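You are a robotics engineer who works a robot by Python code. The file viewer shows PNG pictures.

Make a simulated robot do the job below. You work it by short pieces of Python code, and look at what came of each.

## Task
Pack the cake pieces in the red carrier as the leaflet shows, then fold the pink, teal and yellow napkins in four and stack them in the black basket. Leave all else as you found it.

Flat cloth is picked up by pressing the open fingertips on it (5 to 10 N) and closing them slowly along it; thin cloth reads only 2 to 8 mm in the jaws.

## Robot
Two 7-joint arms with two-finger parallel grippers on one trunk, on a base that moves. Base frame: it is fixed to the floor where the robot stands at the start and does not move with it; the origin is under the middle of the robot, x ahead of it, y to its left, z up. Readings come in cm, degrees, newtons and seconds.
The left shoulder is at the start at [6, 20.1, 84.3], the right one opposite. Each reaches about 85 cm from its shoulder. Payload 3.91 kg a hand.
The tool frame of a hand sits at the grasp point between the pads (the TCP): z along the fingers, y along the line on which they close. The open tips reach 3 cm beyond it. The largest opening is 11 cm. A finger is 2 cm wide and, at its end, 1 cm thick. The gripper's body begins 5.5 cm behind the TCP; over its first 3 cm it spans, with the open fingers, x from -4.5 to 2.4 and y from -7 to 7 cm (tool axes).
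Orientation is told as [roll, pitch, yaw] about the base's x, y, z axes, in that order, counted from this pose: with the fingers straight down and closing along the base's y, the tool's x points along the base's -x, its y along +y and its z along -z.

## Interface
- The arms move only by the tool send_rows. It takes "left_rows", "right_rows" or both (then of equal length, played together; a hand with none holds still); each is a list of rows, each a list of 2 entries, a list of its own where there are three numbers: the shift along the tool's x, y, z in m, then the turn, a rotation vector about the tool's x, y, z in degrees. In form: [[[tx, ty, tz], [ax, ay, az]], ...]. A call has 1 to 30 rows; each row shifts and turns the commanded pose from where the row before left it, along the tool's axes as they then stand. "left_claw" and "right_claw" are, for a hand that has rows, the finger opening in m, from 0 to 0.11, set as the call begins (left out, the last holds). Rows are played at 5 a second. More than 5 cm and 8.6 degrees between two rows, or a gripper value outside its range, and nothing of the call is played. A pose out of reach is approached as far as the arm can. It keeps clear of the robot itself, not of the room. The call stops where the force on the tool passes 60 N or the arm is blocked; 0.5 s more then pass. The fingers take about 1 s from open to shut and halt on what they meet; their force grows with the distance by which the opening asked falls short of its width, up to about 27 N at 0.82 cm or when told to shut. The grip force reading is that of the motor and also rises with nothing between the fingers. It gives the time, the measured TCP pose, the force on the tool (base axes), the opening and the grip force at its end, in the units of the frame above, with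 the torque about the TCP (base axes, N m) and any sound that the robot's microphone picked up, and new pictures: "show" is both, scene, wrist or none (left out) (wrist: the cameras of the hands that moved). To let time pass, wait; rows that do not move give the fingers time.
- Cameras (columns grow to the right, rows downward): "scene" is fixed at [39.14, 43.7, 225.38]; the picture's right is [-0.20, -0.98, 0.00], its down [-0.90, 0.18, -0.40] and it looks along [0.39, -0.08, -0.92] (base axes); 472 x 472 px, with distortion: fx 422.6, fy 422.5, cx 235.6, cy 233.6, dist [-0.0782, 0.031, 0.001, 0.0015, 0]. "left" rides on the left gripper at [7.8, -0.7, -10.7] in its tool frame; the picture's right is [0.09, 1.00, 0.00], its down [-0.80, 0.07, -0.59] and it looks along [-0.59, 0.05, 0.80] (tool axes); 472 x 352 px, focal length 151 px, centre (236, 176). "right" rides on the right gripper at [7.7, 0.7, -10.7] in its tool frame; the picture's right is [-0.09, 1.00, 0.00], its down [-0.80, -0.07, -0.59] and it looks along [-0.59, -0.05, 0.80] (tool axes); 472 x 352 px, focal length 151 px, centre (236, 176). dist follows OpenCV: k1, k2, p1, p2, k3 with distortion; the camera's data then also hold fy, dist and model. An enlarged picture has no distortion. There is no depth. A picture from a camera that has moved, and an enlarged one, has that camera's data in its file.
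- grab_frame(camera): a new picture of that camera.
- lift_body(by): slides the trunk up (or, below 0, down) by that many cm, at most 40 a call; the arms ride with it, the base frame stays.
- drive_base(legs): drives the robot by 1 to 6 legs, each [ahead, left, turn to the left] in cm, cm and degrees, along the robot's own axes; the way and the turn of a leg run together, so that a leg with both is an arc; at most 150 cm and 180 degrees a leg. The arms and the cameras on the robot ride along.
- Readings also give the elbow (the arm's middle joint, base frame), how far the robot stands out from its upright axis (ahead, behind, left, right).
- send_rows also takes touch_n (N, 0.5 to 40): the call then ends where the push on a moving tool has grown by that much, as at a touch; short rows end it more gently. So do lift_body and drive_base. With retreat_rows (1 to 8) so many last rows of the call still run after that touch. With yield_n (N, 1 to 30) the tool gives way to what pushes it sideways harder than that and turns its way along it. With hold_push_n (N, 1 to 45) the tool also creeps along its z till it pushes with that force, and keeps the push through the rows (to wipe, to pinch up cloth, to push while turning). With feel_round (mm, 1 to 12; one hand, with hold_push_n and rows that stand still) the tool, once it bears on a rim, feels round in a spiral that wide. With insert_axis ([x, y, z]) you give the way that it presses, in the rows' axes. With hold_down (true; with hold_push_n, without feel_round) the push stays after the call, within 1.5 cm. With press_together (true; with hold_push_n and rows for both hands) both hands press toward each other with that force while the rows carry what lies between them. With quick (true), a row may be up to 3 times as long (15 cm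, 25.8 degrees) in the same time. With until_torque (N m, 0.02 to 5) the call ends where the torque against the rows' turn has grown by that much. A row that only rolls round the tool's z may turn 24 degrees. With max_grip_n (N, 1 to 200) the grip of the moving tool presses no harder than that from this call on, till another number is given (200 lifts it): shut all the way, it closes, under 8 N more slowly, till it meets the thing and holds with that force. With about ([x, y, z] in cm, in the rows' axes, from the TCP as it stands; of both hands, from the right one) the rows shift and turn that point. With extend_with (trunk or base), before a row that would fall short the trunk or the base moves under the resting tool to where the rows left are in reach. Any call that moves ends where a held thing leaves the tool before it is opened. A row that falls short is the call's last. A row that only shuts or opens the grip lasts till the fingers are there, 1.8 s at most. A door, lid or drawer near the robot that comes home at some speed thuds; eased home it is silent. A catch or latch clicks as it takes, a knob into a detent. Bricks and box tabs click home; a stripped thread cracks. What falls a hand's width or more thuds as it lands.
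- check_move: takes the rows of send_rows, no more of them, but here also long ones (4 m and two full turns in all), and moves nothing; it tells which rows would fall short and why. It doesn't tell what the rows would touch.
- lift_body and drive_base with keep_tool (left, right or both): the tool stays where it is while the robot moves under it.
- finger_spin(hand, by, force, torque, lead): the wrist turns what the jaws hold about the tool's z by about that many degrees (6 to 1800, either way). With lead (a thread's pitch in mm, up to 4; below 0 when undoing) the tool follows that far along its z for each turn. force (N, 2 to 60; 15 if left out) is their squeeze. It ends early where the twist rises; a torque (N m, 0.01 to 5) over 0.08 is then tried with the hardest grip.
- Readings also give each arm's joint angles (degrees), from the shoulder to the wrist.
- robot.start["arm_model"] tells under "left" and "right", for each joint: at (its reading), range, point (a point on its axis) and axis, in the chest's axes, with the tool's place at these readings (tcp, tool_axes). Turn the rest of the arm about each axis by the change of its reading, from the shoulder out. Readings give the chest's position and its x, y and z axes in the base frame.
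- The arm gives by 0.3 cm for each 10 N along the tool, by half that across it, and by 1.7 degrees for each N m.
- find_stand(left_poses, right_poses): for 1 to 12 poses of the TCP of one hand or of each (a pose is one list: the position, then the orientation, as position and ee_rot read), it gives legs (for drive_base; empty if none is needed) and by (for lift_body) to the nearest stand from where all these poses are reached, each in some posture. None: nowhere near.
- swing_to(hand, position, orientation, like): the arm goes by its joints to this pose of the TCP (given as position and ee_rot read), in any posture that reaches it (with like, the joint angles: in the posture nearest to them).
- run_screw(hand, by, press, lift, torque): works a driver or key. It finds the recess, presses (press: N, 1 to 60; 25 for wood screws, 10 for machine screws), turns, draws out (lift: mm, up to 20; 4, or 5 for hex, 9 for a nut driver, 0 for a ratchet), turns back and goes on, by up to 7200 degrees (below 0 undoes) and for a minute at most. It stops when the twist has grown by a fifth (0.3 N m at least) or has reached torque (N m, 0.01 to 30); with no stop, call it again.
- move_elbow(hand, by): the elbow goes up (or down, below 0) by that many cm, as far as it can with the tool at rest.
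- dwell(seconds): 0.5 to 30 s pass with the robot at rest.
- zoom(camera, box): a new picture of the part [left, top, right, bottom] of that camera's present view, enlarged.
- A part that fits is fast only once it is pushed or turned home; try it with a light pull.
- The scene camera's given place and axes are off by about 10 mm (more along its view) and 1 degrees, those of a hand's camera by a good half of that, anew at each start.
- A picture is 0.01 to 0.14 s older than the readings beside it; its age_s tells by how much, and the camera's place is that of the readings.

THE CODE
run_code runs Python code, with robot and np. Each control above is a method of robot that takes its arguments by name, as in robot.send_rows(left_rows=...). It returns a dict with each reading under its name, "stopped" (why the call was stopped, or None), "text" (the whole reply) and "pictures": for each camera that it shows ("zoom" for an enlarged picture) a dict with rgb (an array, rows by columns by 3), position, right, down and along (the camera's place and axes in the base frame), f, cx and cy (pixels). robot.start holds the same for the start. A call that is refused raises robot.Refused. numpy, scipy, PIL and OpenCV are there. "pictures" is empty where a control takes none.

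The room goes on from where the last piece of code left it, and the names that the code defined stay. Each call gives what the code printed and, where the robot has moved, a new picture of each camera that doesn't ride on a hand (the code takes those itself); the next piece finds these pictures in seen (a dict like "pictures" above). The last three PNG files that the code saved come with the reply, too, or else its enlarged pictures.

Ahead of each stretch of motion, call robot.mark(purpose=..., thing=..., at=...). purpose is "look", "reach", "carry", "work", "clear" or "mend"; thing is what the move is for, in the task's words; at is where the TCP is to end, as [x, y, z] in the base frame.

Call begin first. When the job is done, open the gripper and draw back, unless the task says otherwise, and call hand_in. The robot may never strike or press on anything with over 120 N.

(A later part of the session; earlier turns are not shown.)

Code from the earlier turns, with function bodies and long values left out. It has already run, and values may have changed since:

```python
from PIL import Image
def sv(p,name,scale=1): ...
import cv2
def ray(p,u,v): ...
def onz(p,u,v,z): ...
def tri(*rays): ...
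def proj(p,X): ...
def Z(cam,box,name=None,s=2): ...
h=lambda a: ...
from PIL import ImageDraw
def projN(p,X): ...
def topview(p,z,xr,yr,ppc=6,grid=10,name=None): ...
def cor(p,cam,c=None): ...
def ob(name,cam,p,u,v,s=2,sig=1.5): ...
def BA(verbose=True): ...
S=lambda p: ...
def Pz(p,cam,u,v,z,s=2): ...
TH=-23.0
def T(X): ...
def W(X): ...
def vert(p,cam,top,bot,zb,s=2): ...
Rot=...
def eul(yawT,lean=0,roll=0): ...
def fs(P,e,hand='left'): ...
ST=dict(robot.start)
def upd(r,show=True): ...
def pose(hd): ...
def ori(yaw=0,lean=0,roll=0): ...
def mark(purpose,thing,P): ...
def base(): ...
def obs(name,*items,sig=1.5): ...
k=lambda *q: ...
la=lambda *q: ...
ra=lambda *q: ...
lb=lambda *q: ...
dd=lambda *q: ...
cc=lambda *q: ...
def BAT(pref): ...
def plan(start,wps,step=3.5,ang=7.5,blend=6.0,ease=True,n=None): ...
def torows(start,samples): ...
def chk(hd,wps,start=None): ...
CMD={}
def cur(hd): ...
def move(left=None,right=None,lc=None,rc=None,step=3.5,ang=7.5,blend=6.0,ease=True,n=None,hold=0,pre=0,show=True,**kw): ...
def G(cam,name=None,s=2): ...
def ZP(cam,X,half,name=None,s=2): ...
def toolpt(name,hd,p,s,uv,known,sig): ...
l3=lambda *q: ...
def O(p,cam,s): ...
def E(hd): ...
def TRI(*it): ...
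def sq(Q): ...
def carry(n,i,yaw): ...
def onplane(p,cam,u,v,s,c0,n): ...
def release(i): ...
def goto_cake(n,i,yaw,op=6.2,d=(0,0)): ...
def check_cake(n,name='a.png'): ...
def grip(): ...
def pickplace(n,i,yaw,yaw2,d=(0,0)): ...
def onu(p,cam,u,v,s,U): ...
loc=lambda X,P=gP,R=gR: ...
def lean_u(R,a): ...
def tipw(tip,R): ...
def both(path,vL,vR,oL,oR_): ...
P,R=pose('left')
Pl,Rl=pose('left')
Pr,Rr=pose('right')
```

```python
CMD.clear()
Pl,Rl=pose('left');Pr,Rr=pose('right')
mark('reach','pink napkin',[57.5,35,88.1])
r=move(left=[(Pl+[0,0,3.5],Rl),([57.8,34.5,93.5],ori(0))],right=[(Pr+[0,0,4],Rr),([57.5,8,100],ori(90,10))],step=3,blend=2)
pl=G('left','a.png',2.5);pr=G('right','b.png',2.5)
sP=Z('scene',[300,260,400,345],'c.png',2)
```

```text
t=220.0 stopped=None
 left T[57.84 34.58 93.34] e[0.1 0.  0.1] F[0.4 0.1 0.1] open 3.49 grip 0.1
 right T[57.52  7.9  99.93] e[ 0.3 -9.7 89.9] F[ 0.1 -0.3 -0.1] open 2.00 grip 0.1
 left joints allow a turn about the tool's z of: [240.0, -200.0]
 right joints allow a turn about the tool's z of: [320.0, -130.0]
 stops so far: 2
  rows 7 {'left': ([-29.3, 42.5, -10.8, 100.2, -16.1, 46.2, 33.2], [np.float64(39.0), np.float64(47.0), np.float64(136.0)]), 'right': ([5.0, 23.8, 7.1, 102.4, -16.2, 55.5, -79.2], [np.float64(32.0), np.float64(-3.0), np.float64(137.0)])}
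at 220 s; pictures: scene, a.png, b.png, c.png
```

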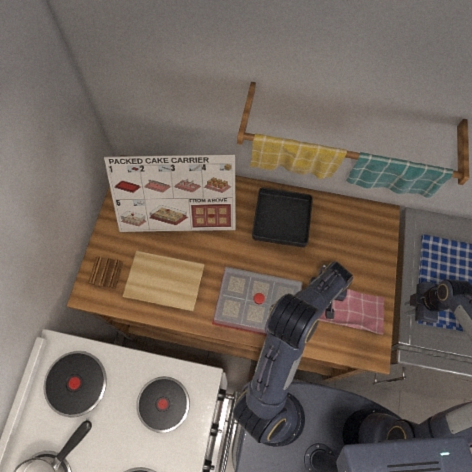

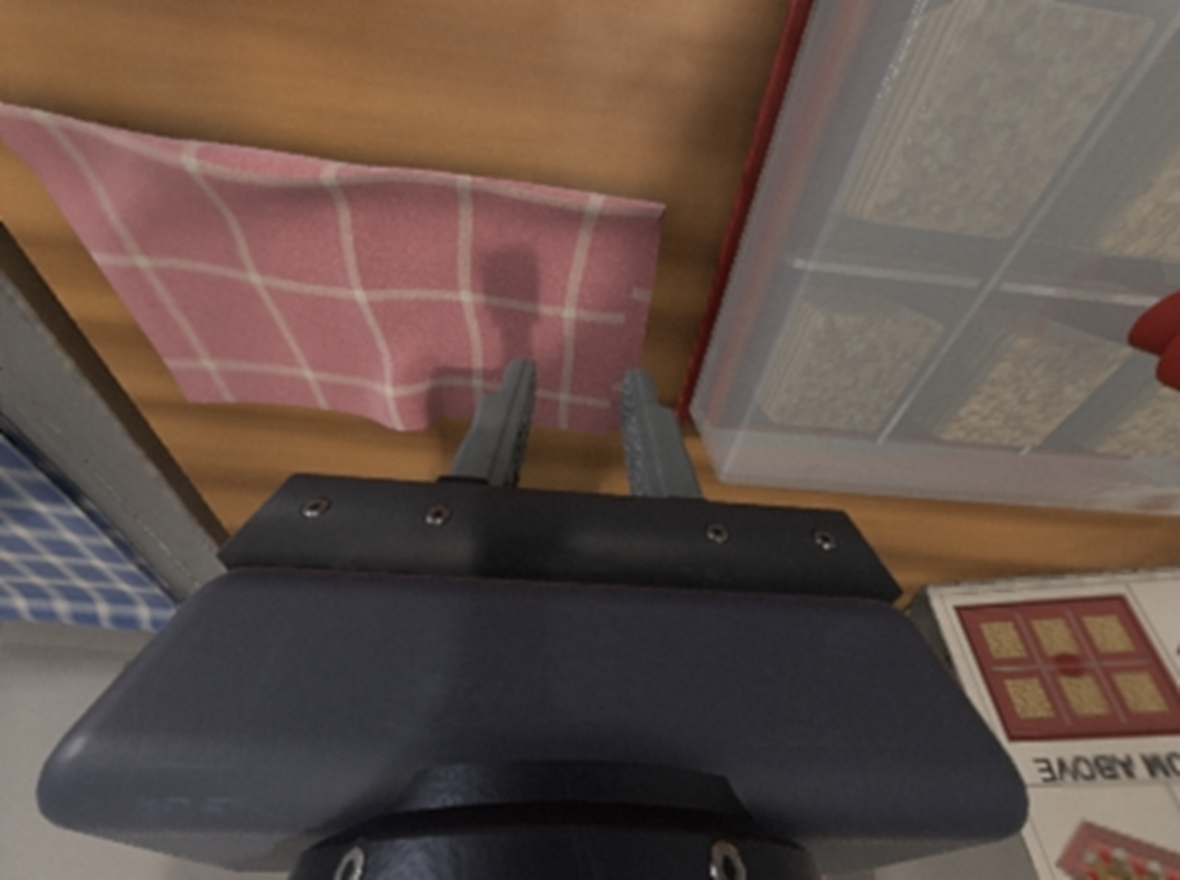

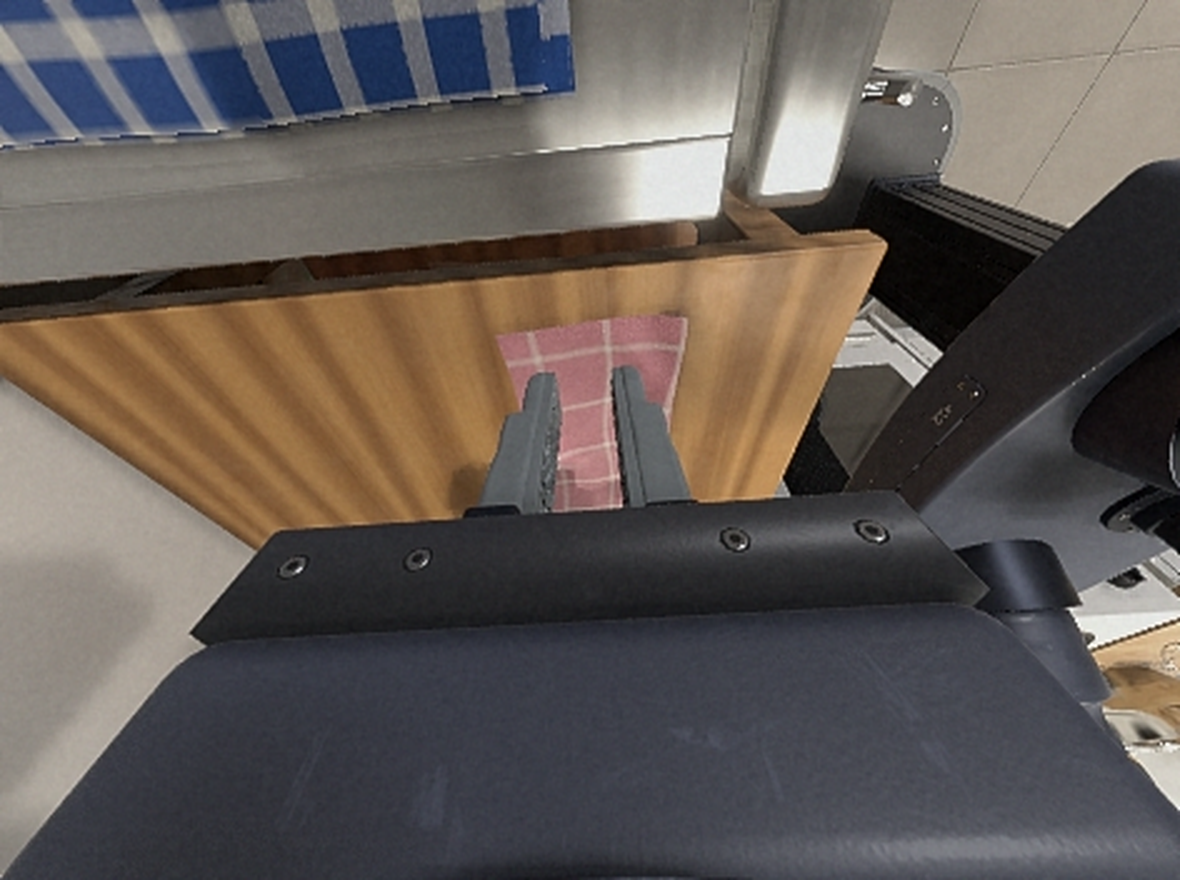

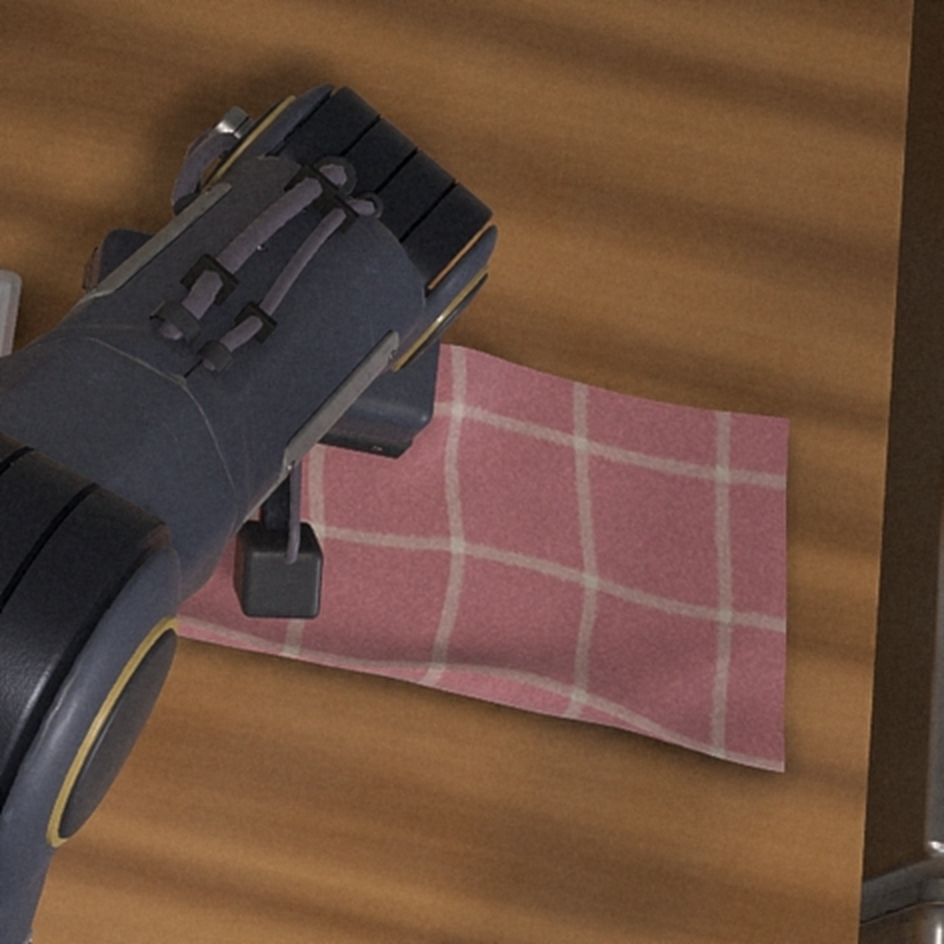

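```python
pz=Z('left',[190,70,310,180],'a.png',2.5)
im=topview(cor(pl,'left'),85.25,(35,75),(-22,22),20,0)
def topT(p,cam,z,ur,vr,ppc=25,grid=2,name=None):
    us=np.arange(ur[1],ur[0],-1/ppc);vs=np.arange(vr[1],vr[0],-1/ppc)
    U,V=np.meshgrid(us,vs,indexing='ij');c,s=np.cos(np.radians(TH)),np.sin(np.radians(TH))
    uv=projN(cor(p,cam),np.stack([c*U-s*V,s*U+c*V,np.full_like(U,z)],-1)).astype(np.float32)
    im=Image.fromarray(cv2.remap(np.asarray(p['rgb']).astype(np.uint8),uv[...,0],uv[...,1],cv2.INTER_CUBIC));d=ImageDraw.Draw(im)
    for x in np.arange(np.ceil(ur[0]/grid)*grid,ur[1],grid):
        d.text((2,(ur[1]-x)*ppc-5),'%g'%x,fill=(255,255,0))
        for y in np.arange(np.ceil(vr[0]/grid)*grid,vr[1],grid):
            a,b=(vr[1]-y)*ppc,(ur[1]-x)*ppc;d.line([a-3,b,a+3,b],fill=(0,255,255));d.line([a,b-3,a,b+3],fill=(0,255,255))
    for y in np.arange(np.ceil(vr[0]/grid)*grid,vr[1],grid): d.text(((vr[1]-y)*ppc-6,2),'%g'%y,fill=(255,255,0))
    if name: im.save(name)
    return im
topT(pz,'left',85.25,(48,67),(24,42),50,2,'b.png')
```

```text
at 220 s; pictures: a.png, b.png
```

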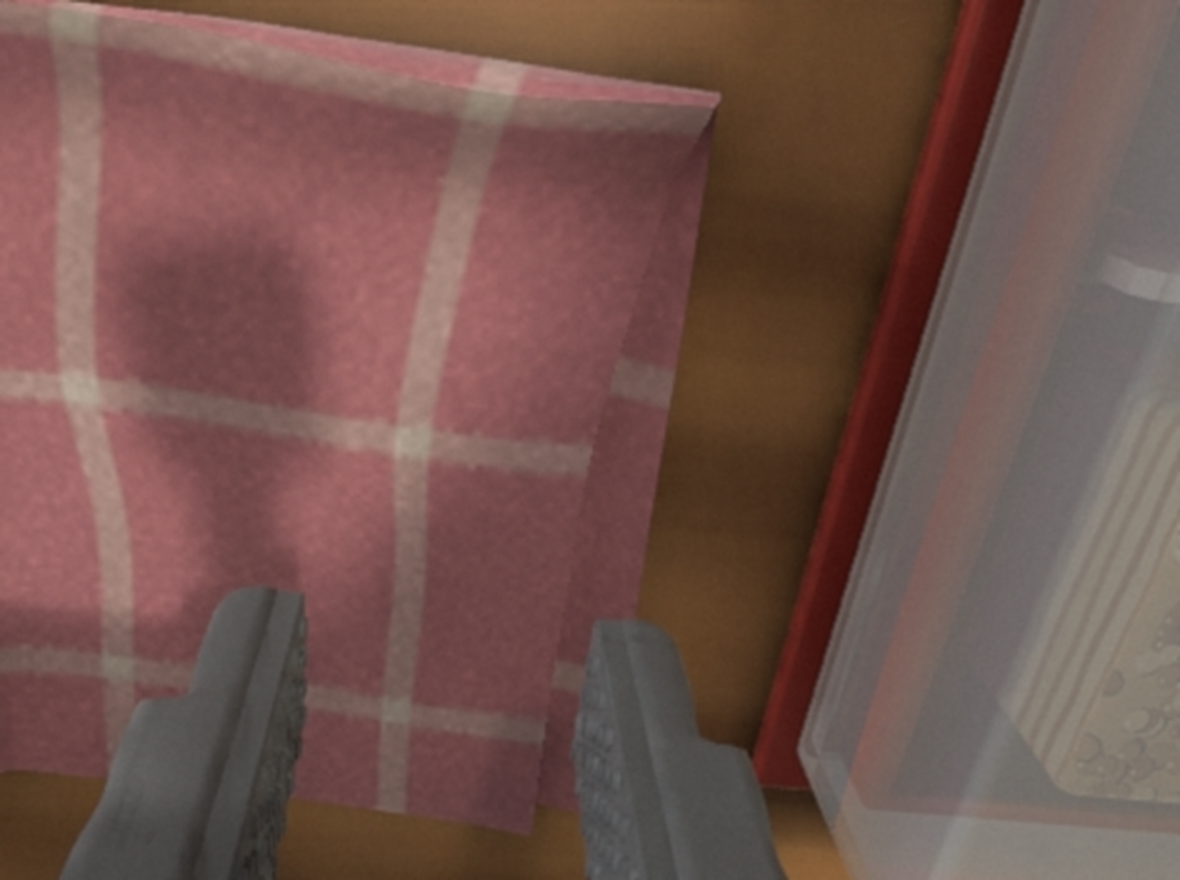

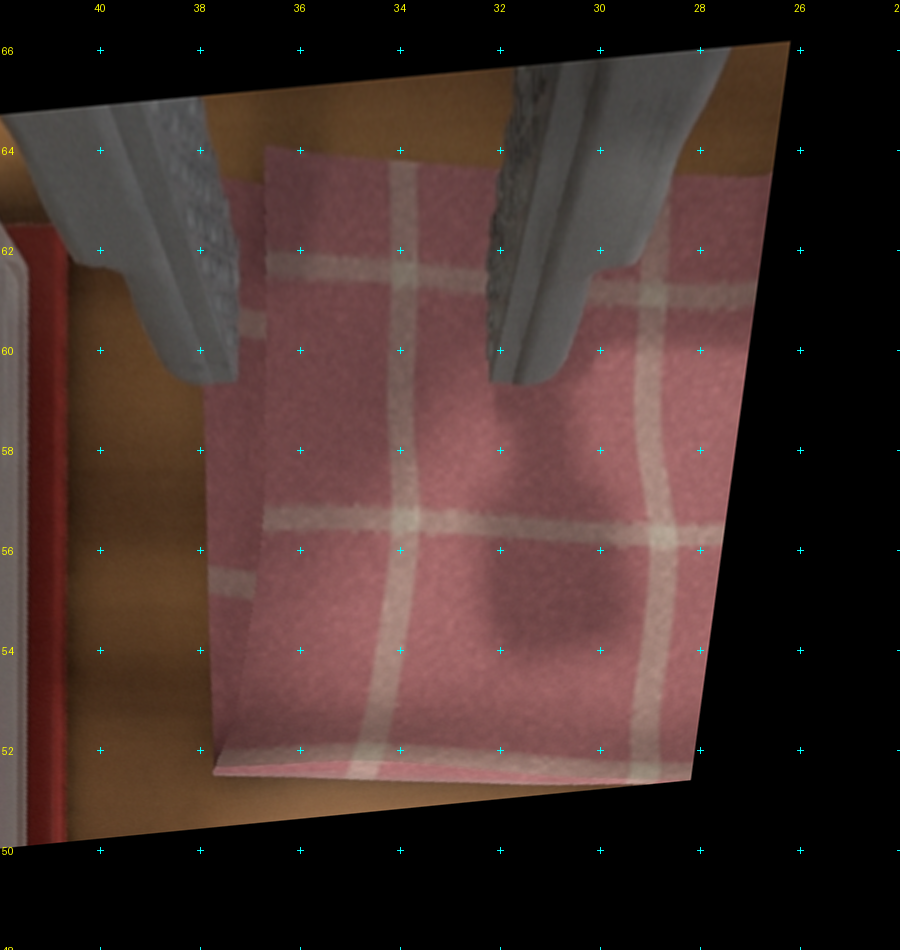

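```python
CMD.clear()
mark('work','pink napkin',[57.5,34.65,88.1])
r=move(left=[([57.5,34.65,88.5],ori(0))],lc=4.5,n=5,show=False)
r=move(left=[],n=4,hold_push_n=9)
Z('left',[186,100,286,175],'a.png',2)
P,R=pose('left')
r=move(left=[(P+[0,-0.45,0],R)],n=16,ease=False,lc=0,hold_push_n=9,max_grip_n=200)
Z('left',[166,70,306,175],'b.png',2.5)
G('right','c.png',2)
```

```text
t=222.4 stopped=None
 left T[57.41 34.69 88.12] e[-0.1 -0.1  0.1] F[-0.2  1.4 10.8] open 4.48 grip 0.1
 right T[57.48  7.92 99.88] e[ 0.3 -9.6 89.9] F[ 0.2 -0.3 -0.1] open 2.00 grip 0.1
 left_mean force: [0.34, 0.8, 5.62]
 right_mean force: [0.03, -0.34, -0.09]
 left joints allow a turn about the tool's z of: [240.0, -200.0]
 stops so far: 2
  rows 4 {'left': ([-27.6, 48.7, -11.5, 102.0, -16.8, 37.7, 33.7], [np.float64(41.0), np.float64(45.0), np.float64(133.0)])}
t=230.6 stopped=None
 left T[57.5  34.3  88.12] e[-0.1  0.  -0.1] F[0.5 2.1 7.7] open 0.41 grip 3.0
 right T[57.5   7.92 99.88] e[ 0.3 -9.6 89.8] F[ 0.1 -0.3  0. ] open 2.00 grip 0.0
 left joints allow a turn about the tool's z of: [240.0, -200.0]
 stops so far: 2
  rows 16 {'left': ([-27.9, 49.0, -11.3, 101.5, -16.6, 38.2, 33.9], [np.float64(41.0), np.float64(45.0), np.float64(133.0)])}
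at 231 s; pictures: scene, a.png, b.png, c.png
```

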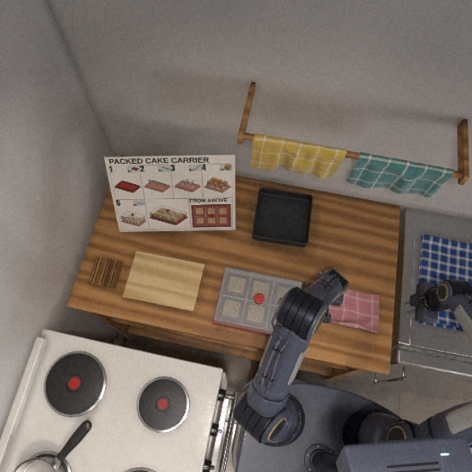

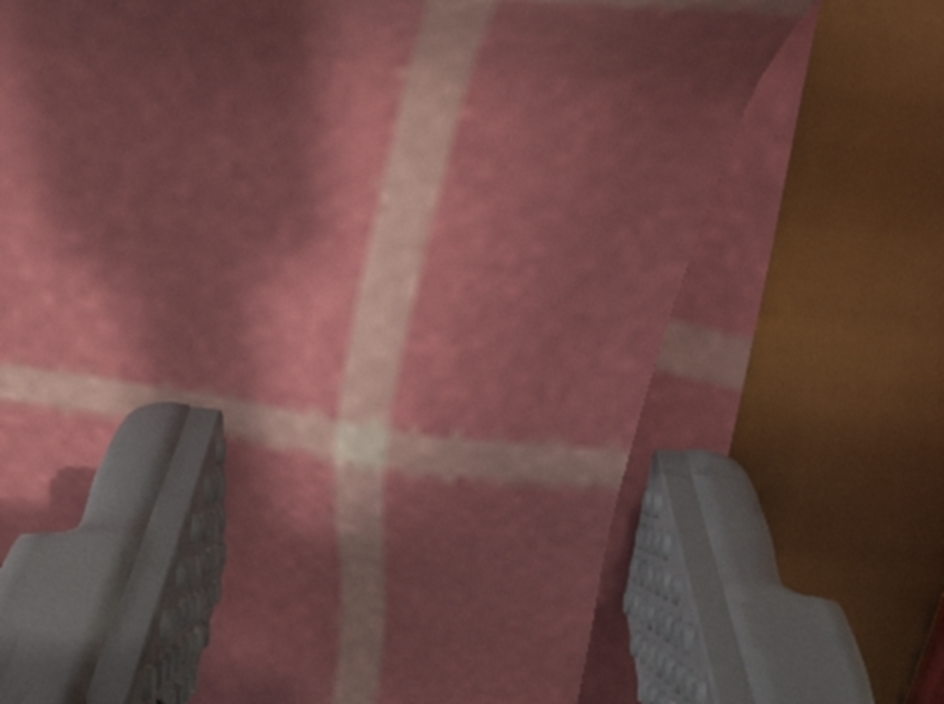

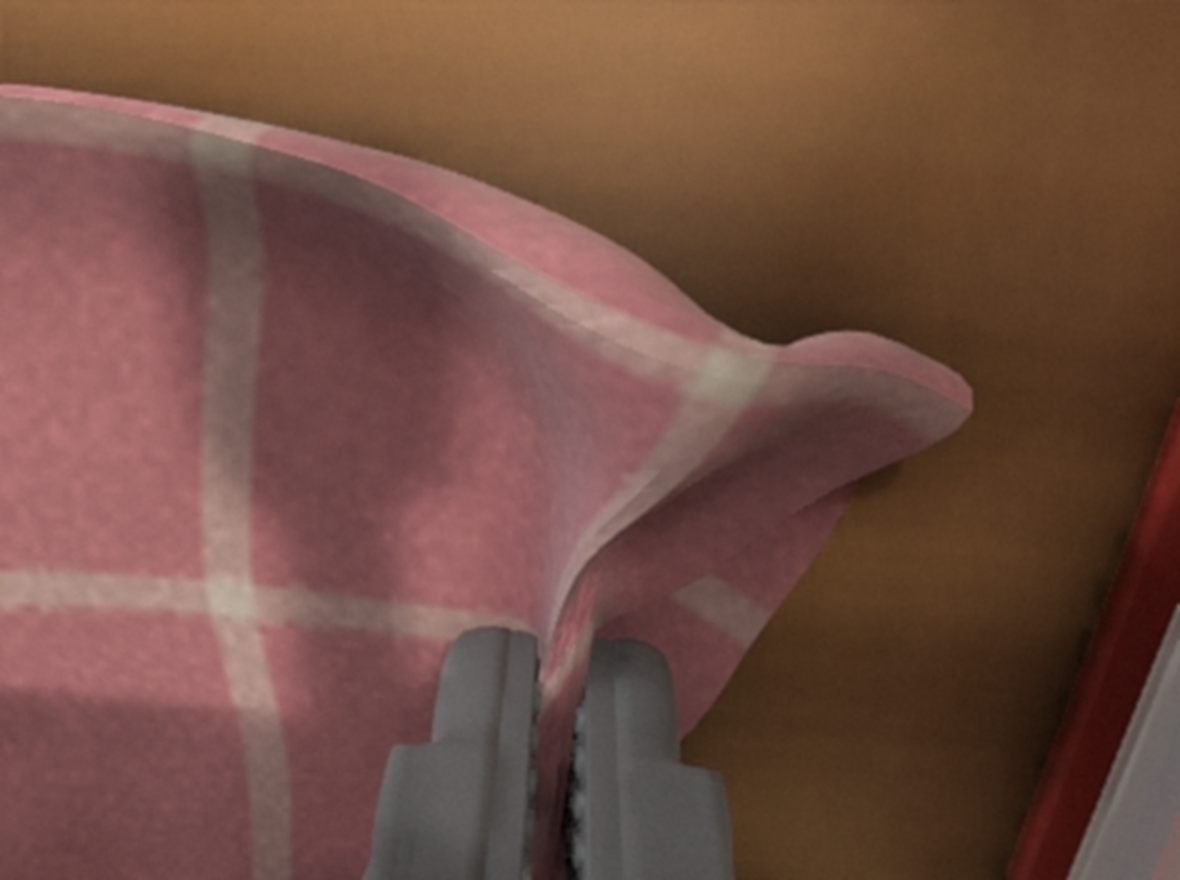

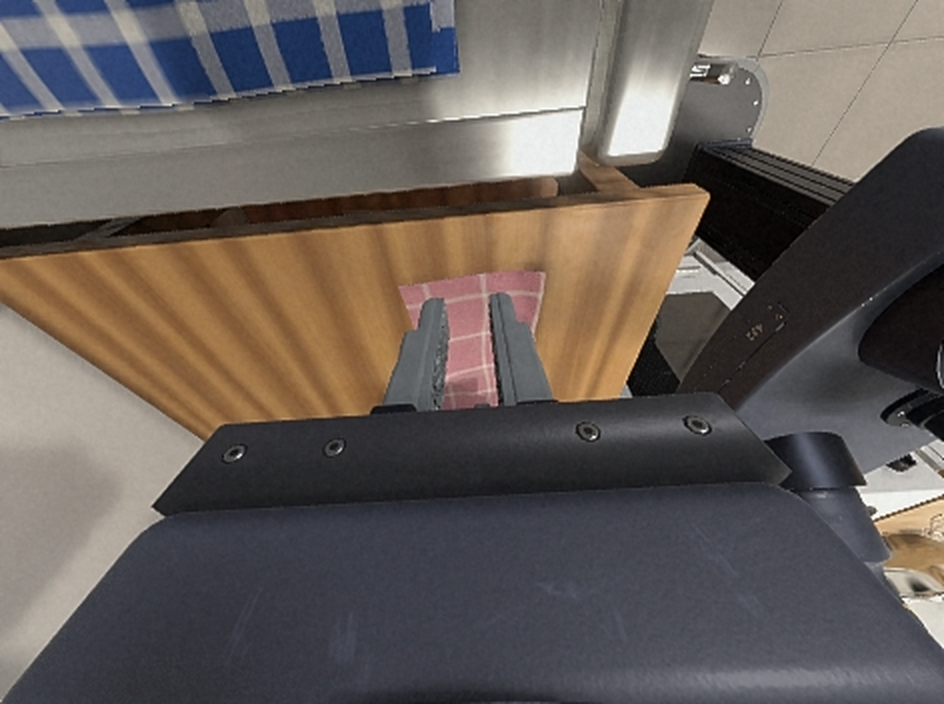

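```python
CMD.clear()
mark('carry','pink napkin',[69,51,113])
P,R=pose('left')
r=move(left=[(P+[0,-0.5,4],R)],lc=0,pre=2,n=3,max_grip_n=200)
G('left','c.png',2)
assert ST['left_opening']>0.3
CMD.clear()
oB=ori(92)
r=move(left=[tipw([60,31,102],ori(0)),tipw([67,33,110],ori(20)),tipw([70,51,110.5],lean_u(oB,20))],step=3,blend=5)
G('left','a.png',2.5)
sP=Z('scene',[240,170,360,290],'b.png',2)
```

```text
t=232.2 stopped=None
 left T[57.4  33.69 91.86] e[-0.1  0.2 -0.1] F[ 0.5  0.2 -0.3] open 0.29 grip 26.2
 right T[57.5   7.91 99.9 ] e[ 0.3 -9.6 89.8] F[ 0.3 -0.3  0.2] open 2.00 grip 0.1
 left joints allow a turn about the tool's z of: [240.0, -200.0]
 stops so far: 2
  rows 5 {'left': ([-29.8, 44.6, -10.8, 100.6, -15.8, 44.0, 34.0], [np.float64(39.0), np.float64(46.0), np.float64(135.0)])}
Traceback (most recent call last):
  File "code78", line 7, in <module>
    assert ST['left_opening']>0.3
           ^^^^^^^^^^^^^^^^^^^^^^
AssertionError
at 232 s; pictures: scene, c.png
```

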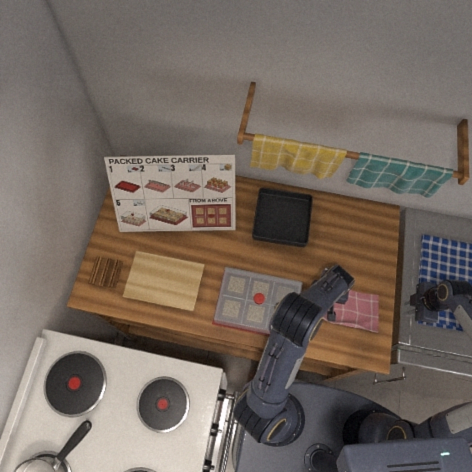

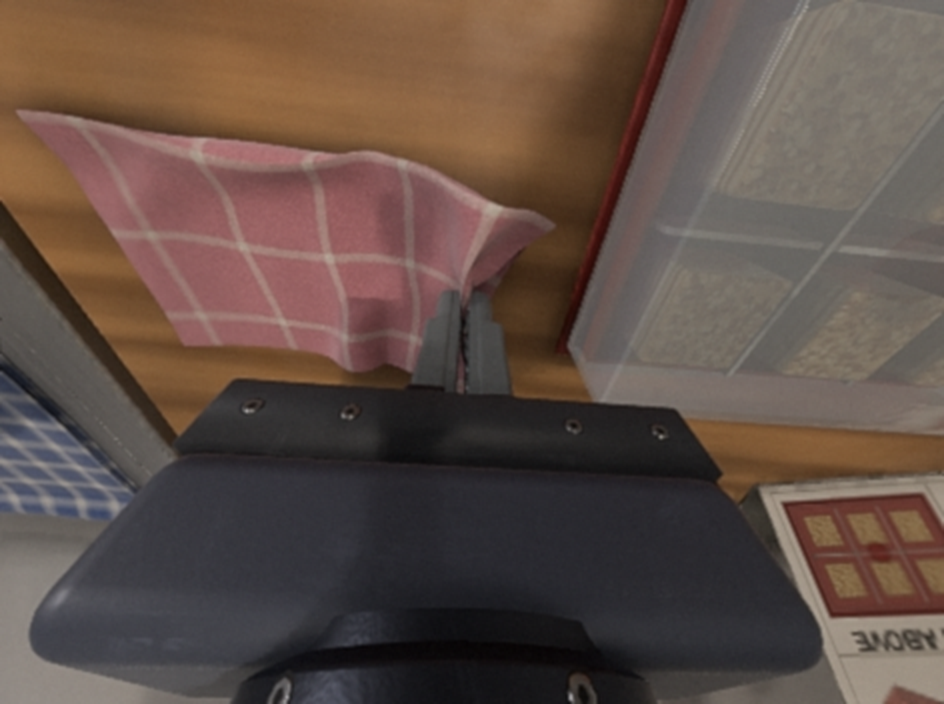

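```python
CMD.clear()
oB=ori(92)
r=move(left=[tipw([60,31,102],ori(0)),tipw([67,33,110],ori(20)),tipw([70,51,110.5],lean_u(oB,20))],step=3,blend=5)
G('left','a.png',2.5)
sP=Z('scene',[240,170,360,290],'b.png',2)
G('right','c.png',2)
```

```text
t=237.0 stopped=None
 left T[ 69.    51.07 113.31] e[-20.    0.5  92. ] F[ 0.6 -0.1  0.3] open 0.29 grip 26.6
 right T[57.5   7.95 99.89] e[ 0.3 -9.6 89.8] F[ 0.4 -0.5  0.2] open 2.00 grip 0.0
 left joints allow a turn about the tool's z of: [290.0, -120.0]
 stops so far: 2
  rows 21 {'left': ([-31.1, 25.6, -33.1, 81.0, -7.8, 57.3, 94.9], [np.float64(31.0), np.float64(52.0), np.float64(140.0)])}
at 238 s; pictures: scene, a.png, b.png, c.png
```

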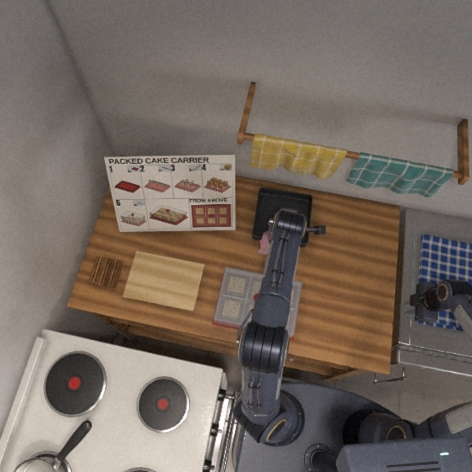

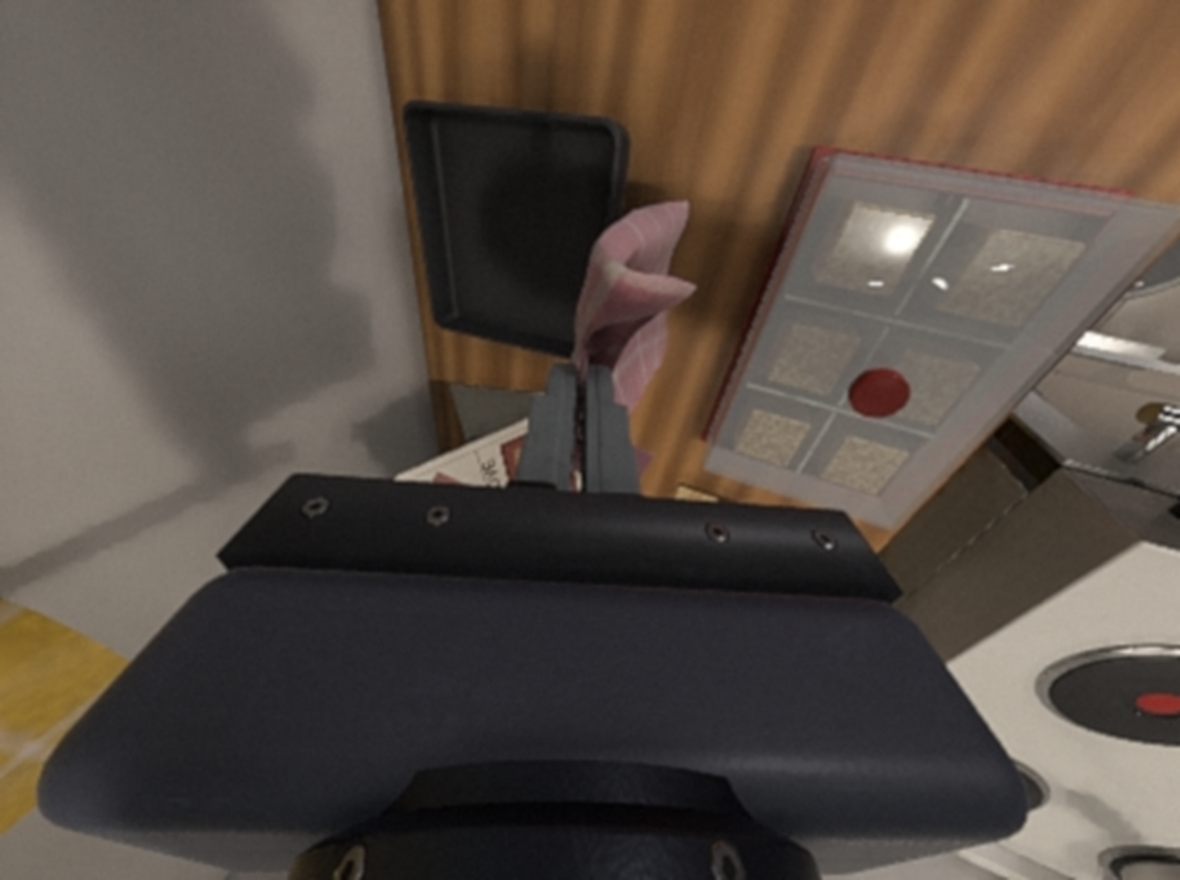

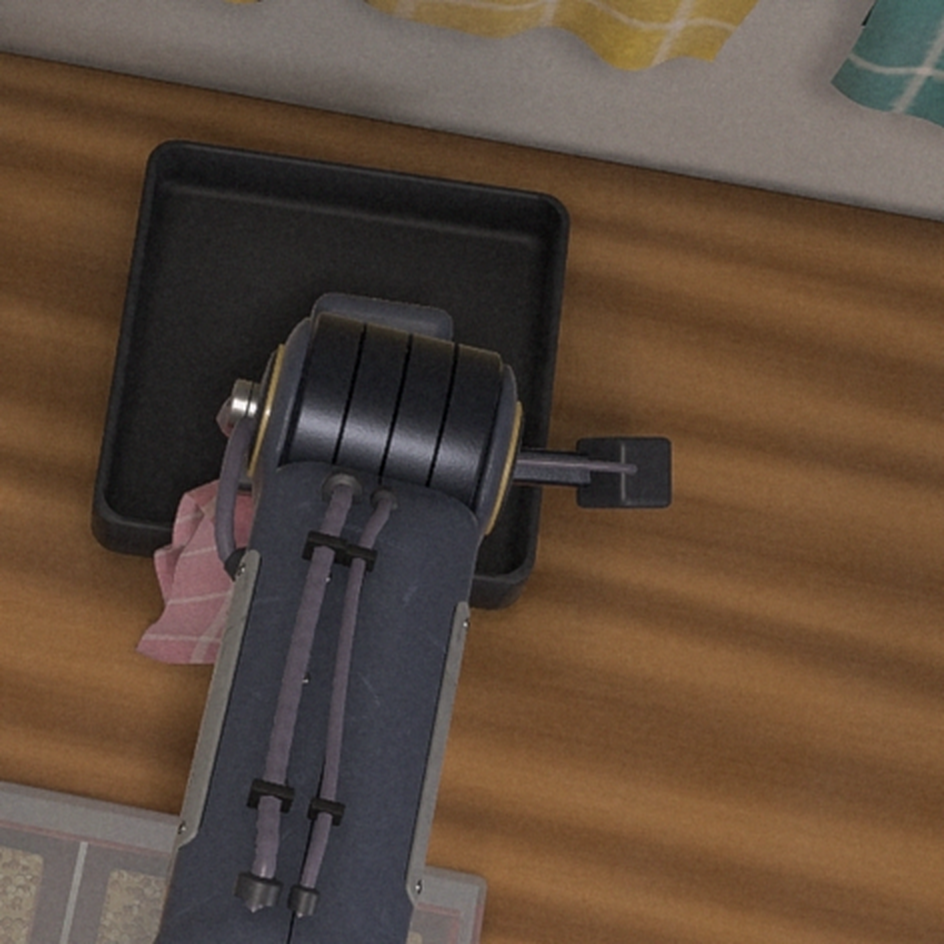

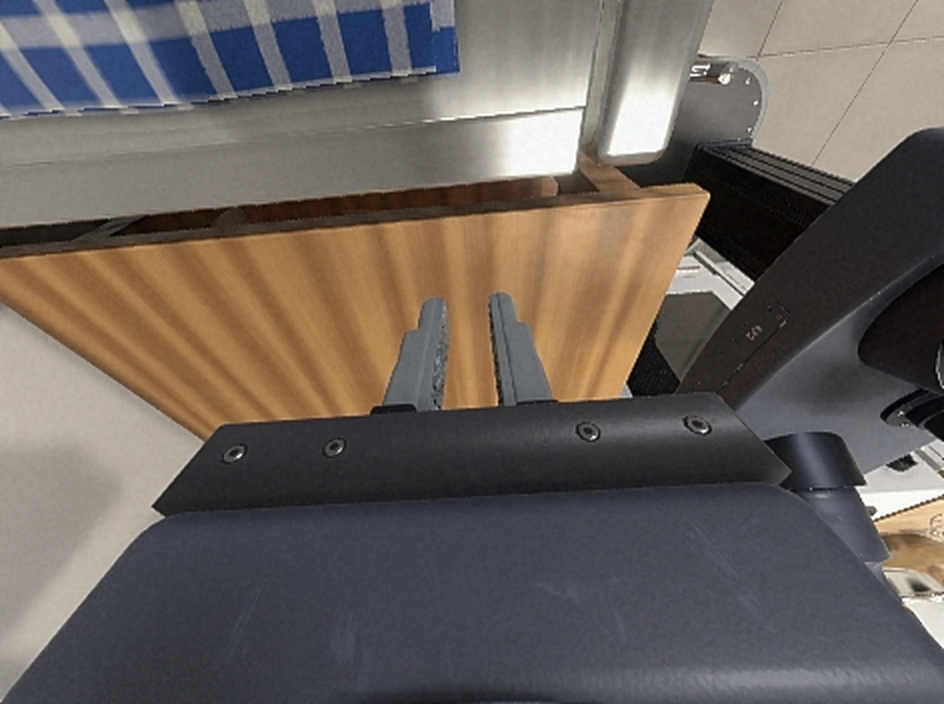

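```python
pl=G('left');pz=Z('left',[200,60,320,200],'a.png',2.5)
for z in (87.5,89,90.5): print(z,T(Pz(pl,'left',688,200,z,2.5)),T(Pz(sP,'scene',136,652,z)),T(Pz(sP,'scene',215,664,z)))
print(TRI(('left',pl,2.5,(627,412)),('scene',sP,2,(136,652))))
print([T(Pz(pl,'left',*a,89,2.5)) for a in [(402,100),(628,118),(433,328)]])
```

```text
87.5 [70.18 45.13 87.5 ] [70.15 57.8  87.5 ] [70.29 54.24 87.5 ]
89 [70.   45.06 89.  ] [69.6  57.78 89.  ] [69.74 54.26 89.  ]
90.5 [69.82 44.99 90.5 ] [69.05 57.76 90.5 ] [69.19 54.28 90.5 ]
(array([67.96, 58.23, 98.31]), array([1.76, 1.76]))
[array([95.64, 41.71, 89.  ]), array([75.7 , 40.81, 89.  ]), array([95.26, 61.53, 89.  ])]
at 238 s; pictures: a.png
```

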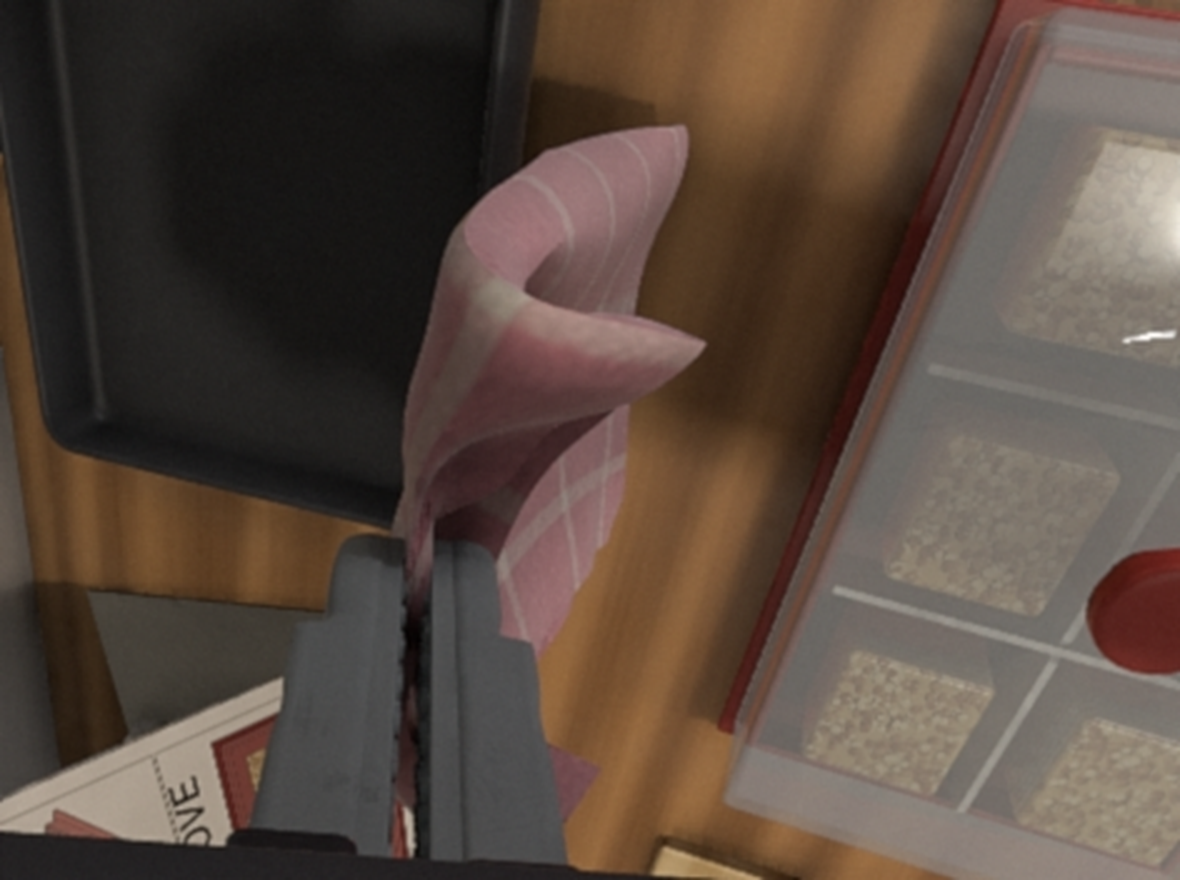

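```python
mark('work','pink napkin',[83,51,89.5])
def bk(path,oB=oB,v0=51.0): return [tipw([u,v0+(u-79)*0.04,z],lean_u(oB,a)) for u,z,a in path]
wp=bk([(77.8,110.8,25),(78.4,107.6,25),(81,105.8,26),(90.5,96,35)],v0=50.75)
chk('left',wp)
r=move(left=wp,step=1.8,ang=6,blend=1.5)
pl=G('left','a.png',2.5)
sP=Z('scene',[240,170,330,260],'b.png',2)
```

```text
every row is in reach
t=242.3 stopped=None
 left T[88.75 51.26 98.45] e[-35.    1.3  91.7] F[0.6 0.1 0.1] open 0.29 grip 27.2
 right T[57.5   7.94 99.89] e[ 0.3 -9.6 89.8] F[ 0.3 -0.5  0.3] open 2.00 grip 0.1
 left joints allow a turn about the tool's z of: [290.0, -100.0]
 stops so far: 2
  rows 18 {'left': ([-10.1, 59.4, -24.3, 52.1, 3.7, 34.7, 87.6], [np.float64(47.0), np.float64(50.0), np.float64(126.0)])}
at 242 s; pictures: scene, a.png, b.png
```

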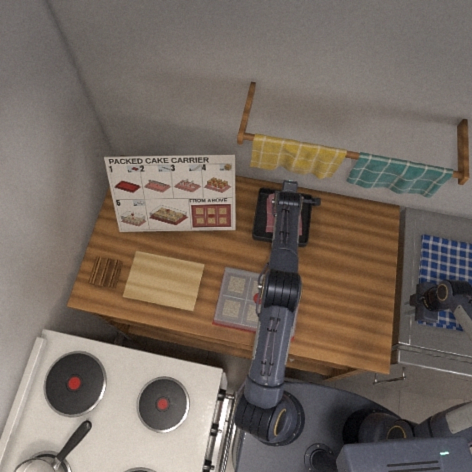

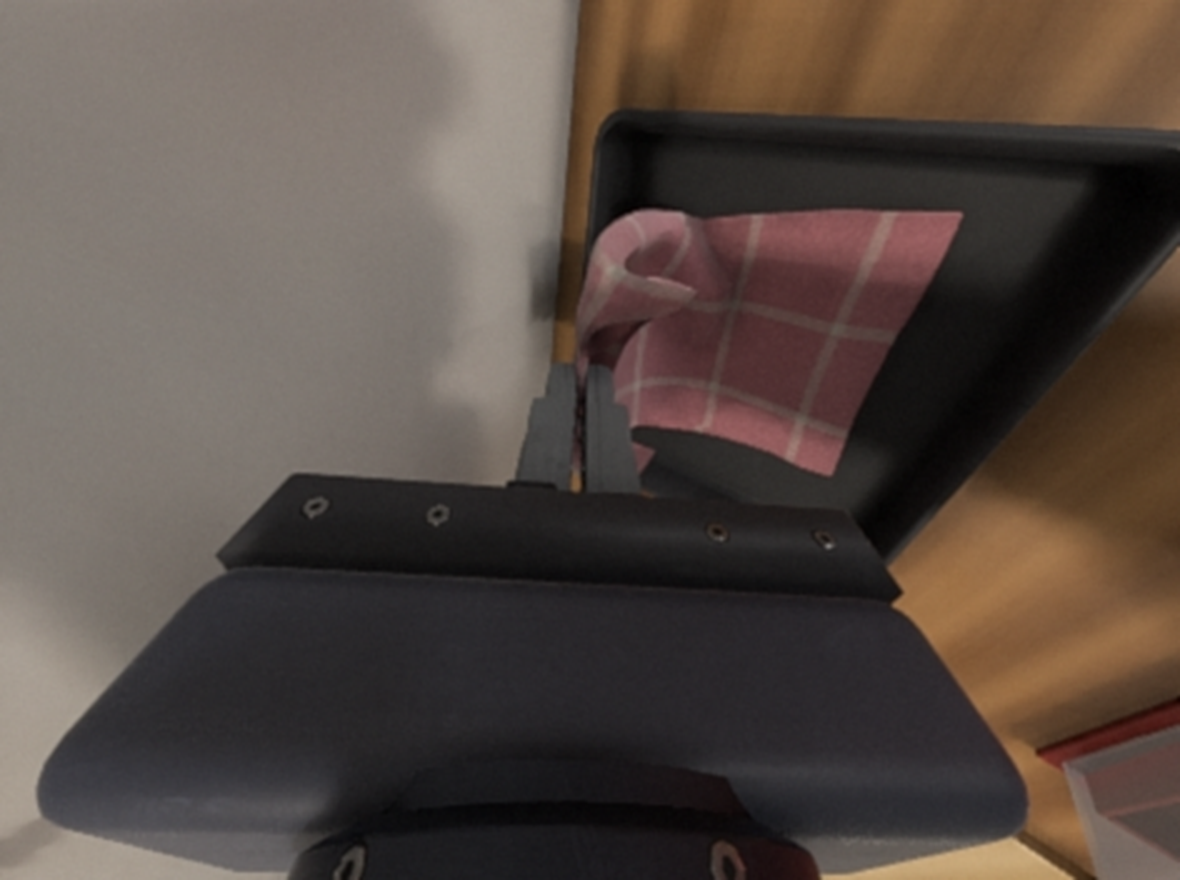

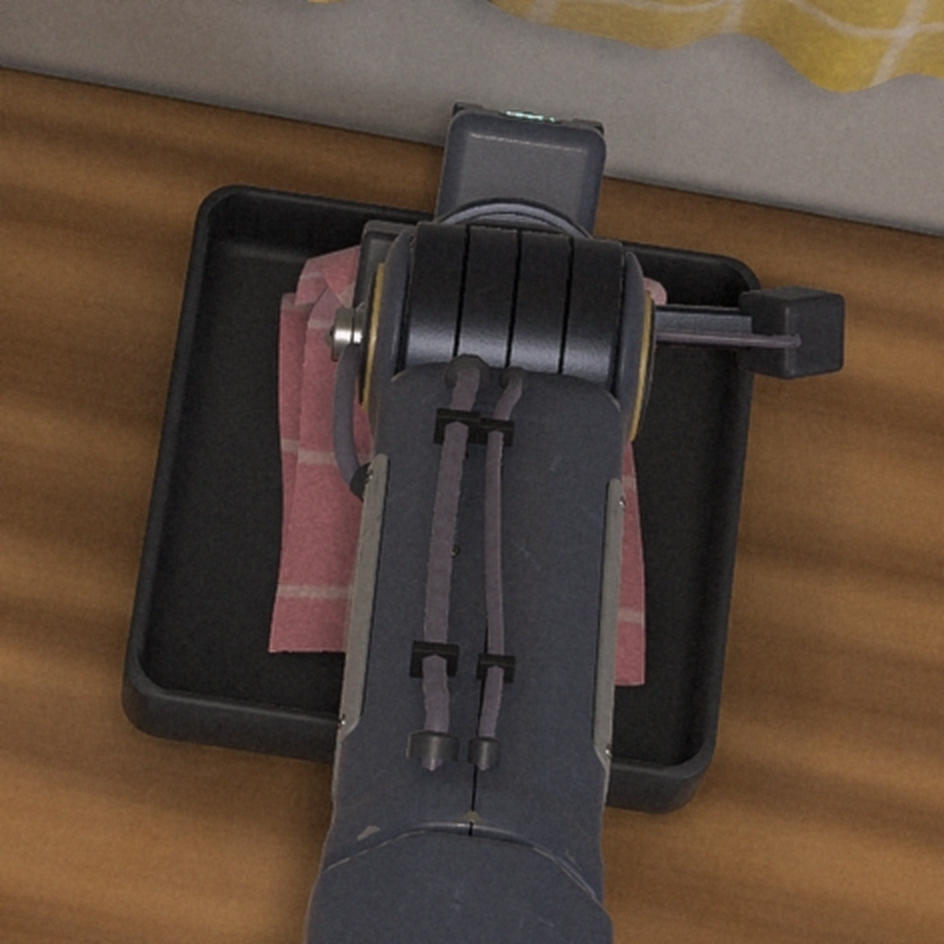

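```python
a=TRI(('left',pl,2.5,(963,212)),('scene',sP,2,(645,685)));b=TRI(('left',pl,2.5,(832,474)),('scene',sP,2,(268,652)));print(a,b)
e0=(a[0]+b[0])/2;d=b[0]-a[0];ya=np.degrees(np.arctan2(-d[0],d[1]));print(e0,ya)
```

```text
(array([80.65, 43.37, 85.7 ]), array([0.01, 0.01])) (array([79.28, 56.28, 85.53]), array([0.07, 0.07]))
[79.97 49.82 85.62] 6.07608986017657
at 242 s; pictures: none, as the robot has not moved
```

```python
def bk2(path,e0,ya):
    c,s=np.cos(np.radians(ya)),np.sin(np.radians(ya))
    return [tipw([e0[0]+x*c,e0[1]+x*s,z],Rot.from_euler('z',ya,degrees=True)*lean_u(ori(90),a)) for x,z,a in path]
wp=bk2([(11.0,93.8,34),(8.8,92.0,30),(5.8,89.3,24),(4.3,87.0,20)],e0,6)
r=move(left=wp,step=1.3,ang=5,blend=1.5)
pl=G('left','a.png',2.5)
sP=Z('scene',[240,170,330,260],'b.png',2)
```

```text
t=244.9 stopped=None
 left T[83.22 50.18 89.78] e[-20.   -0.   95.9] F[0.2 0.1 0.4] open 0.29 grip 26.7
 right T[57.5   7.94 99.89] e[ 0.3 -9.6 89.8] F[ 0.3 -0.5  0.3] open 2.00 grip 0.1
 left joints allow a turn about the tool's z of: [290.0, -90.0]
 stops so far: 2
  rows 11 {'left': ([-11.7, 64.4, -27.5, 56.7, 3.7, 41.3, 93.7], [np.float64(49.0), np.float64(48.0), np.float64(124.0)])}
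at 245 s; pictures: scene, a.png, b.png
```

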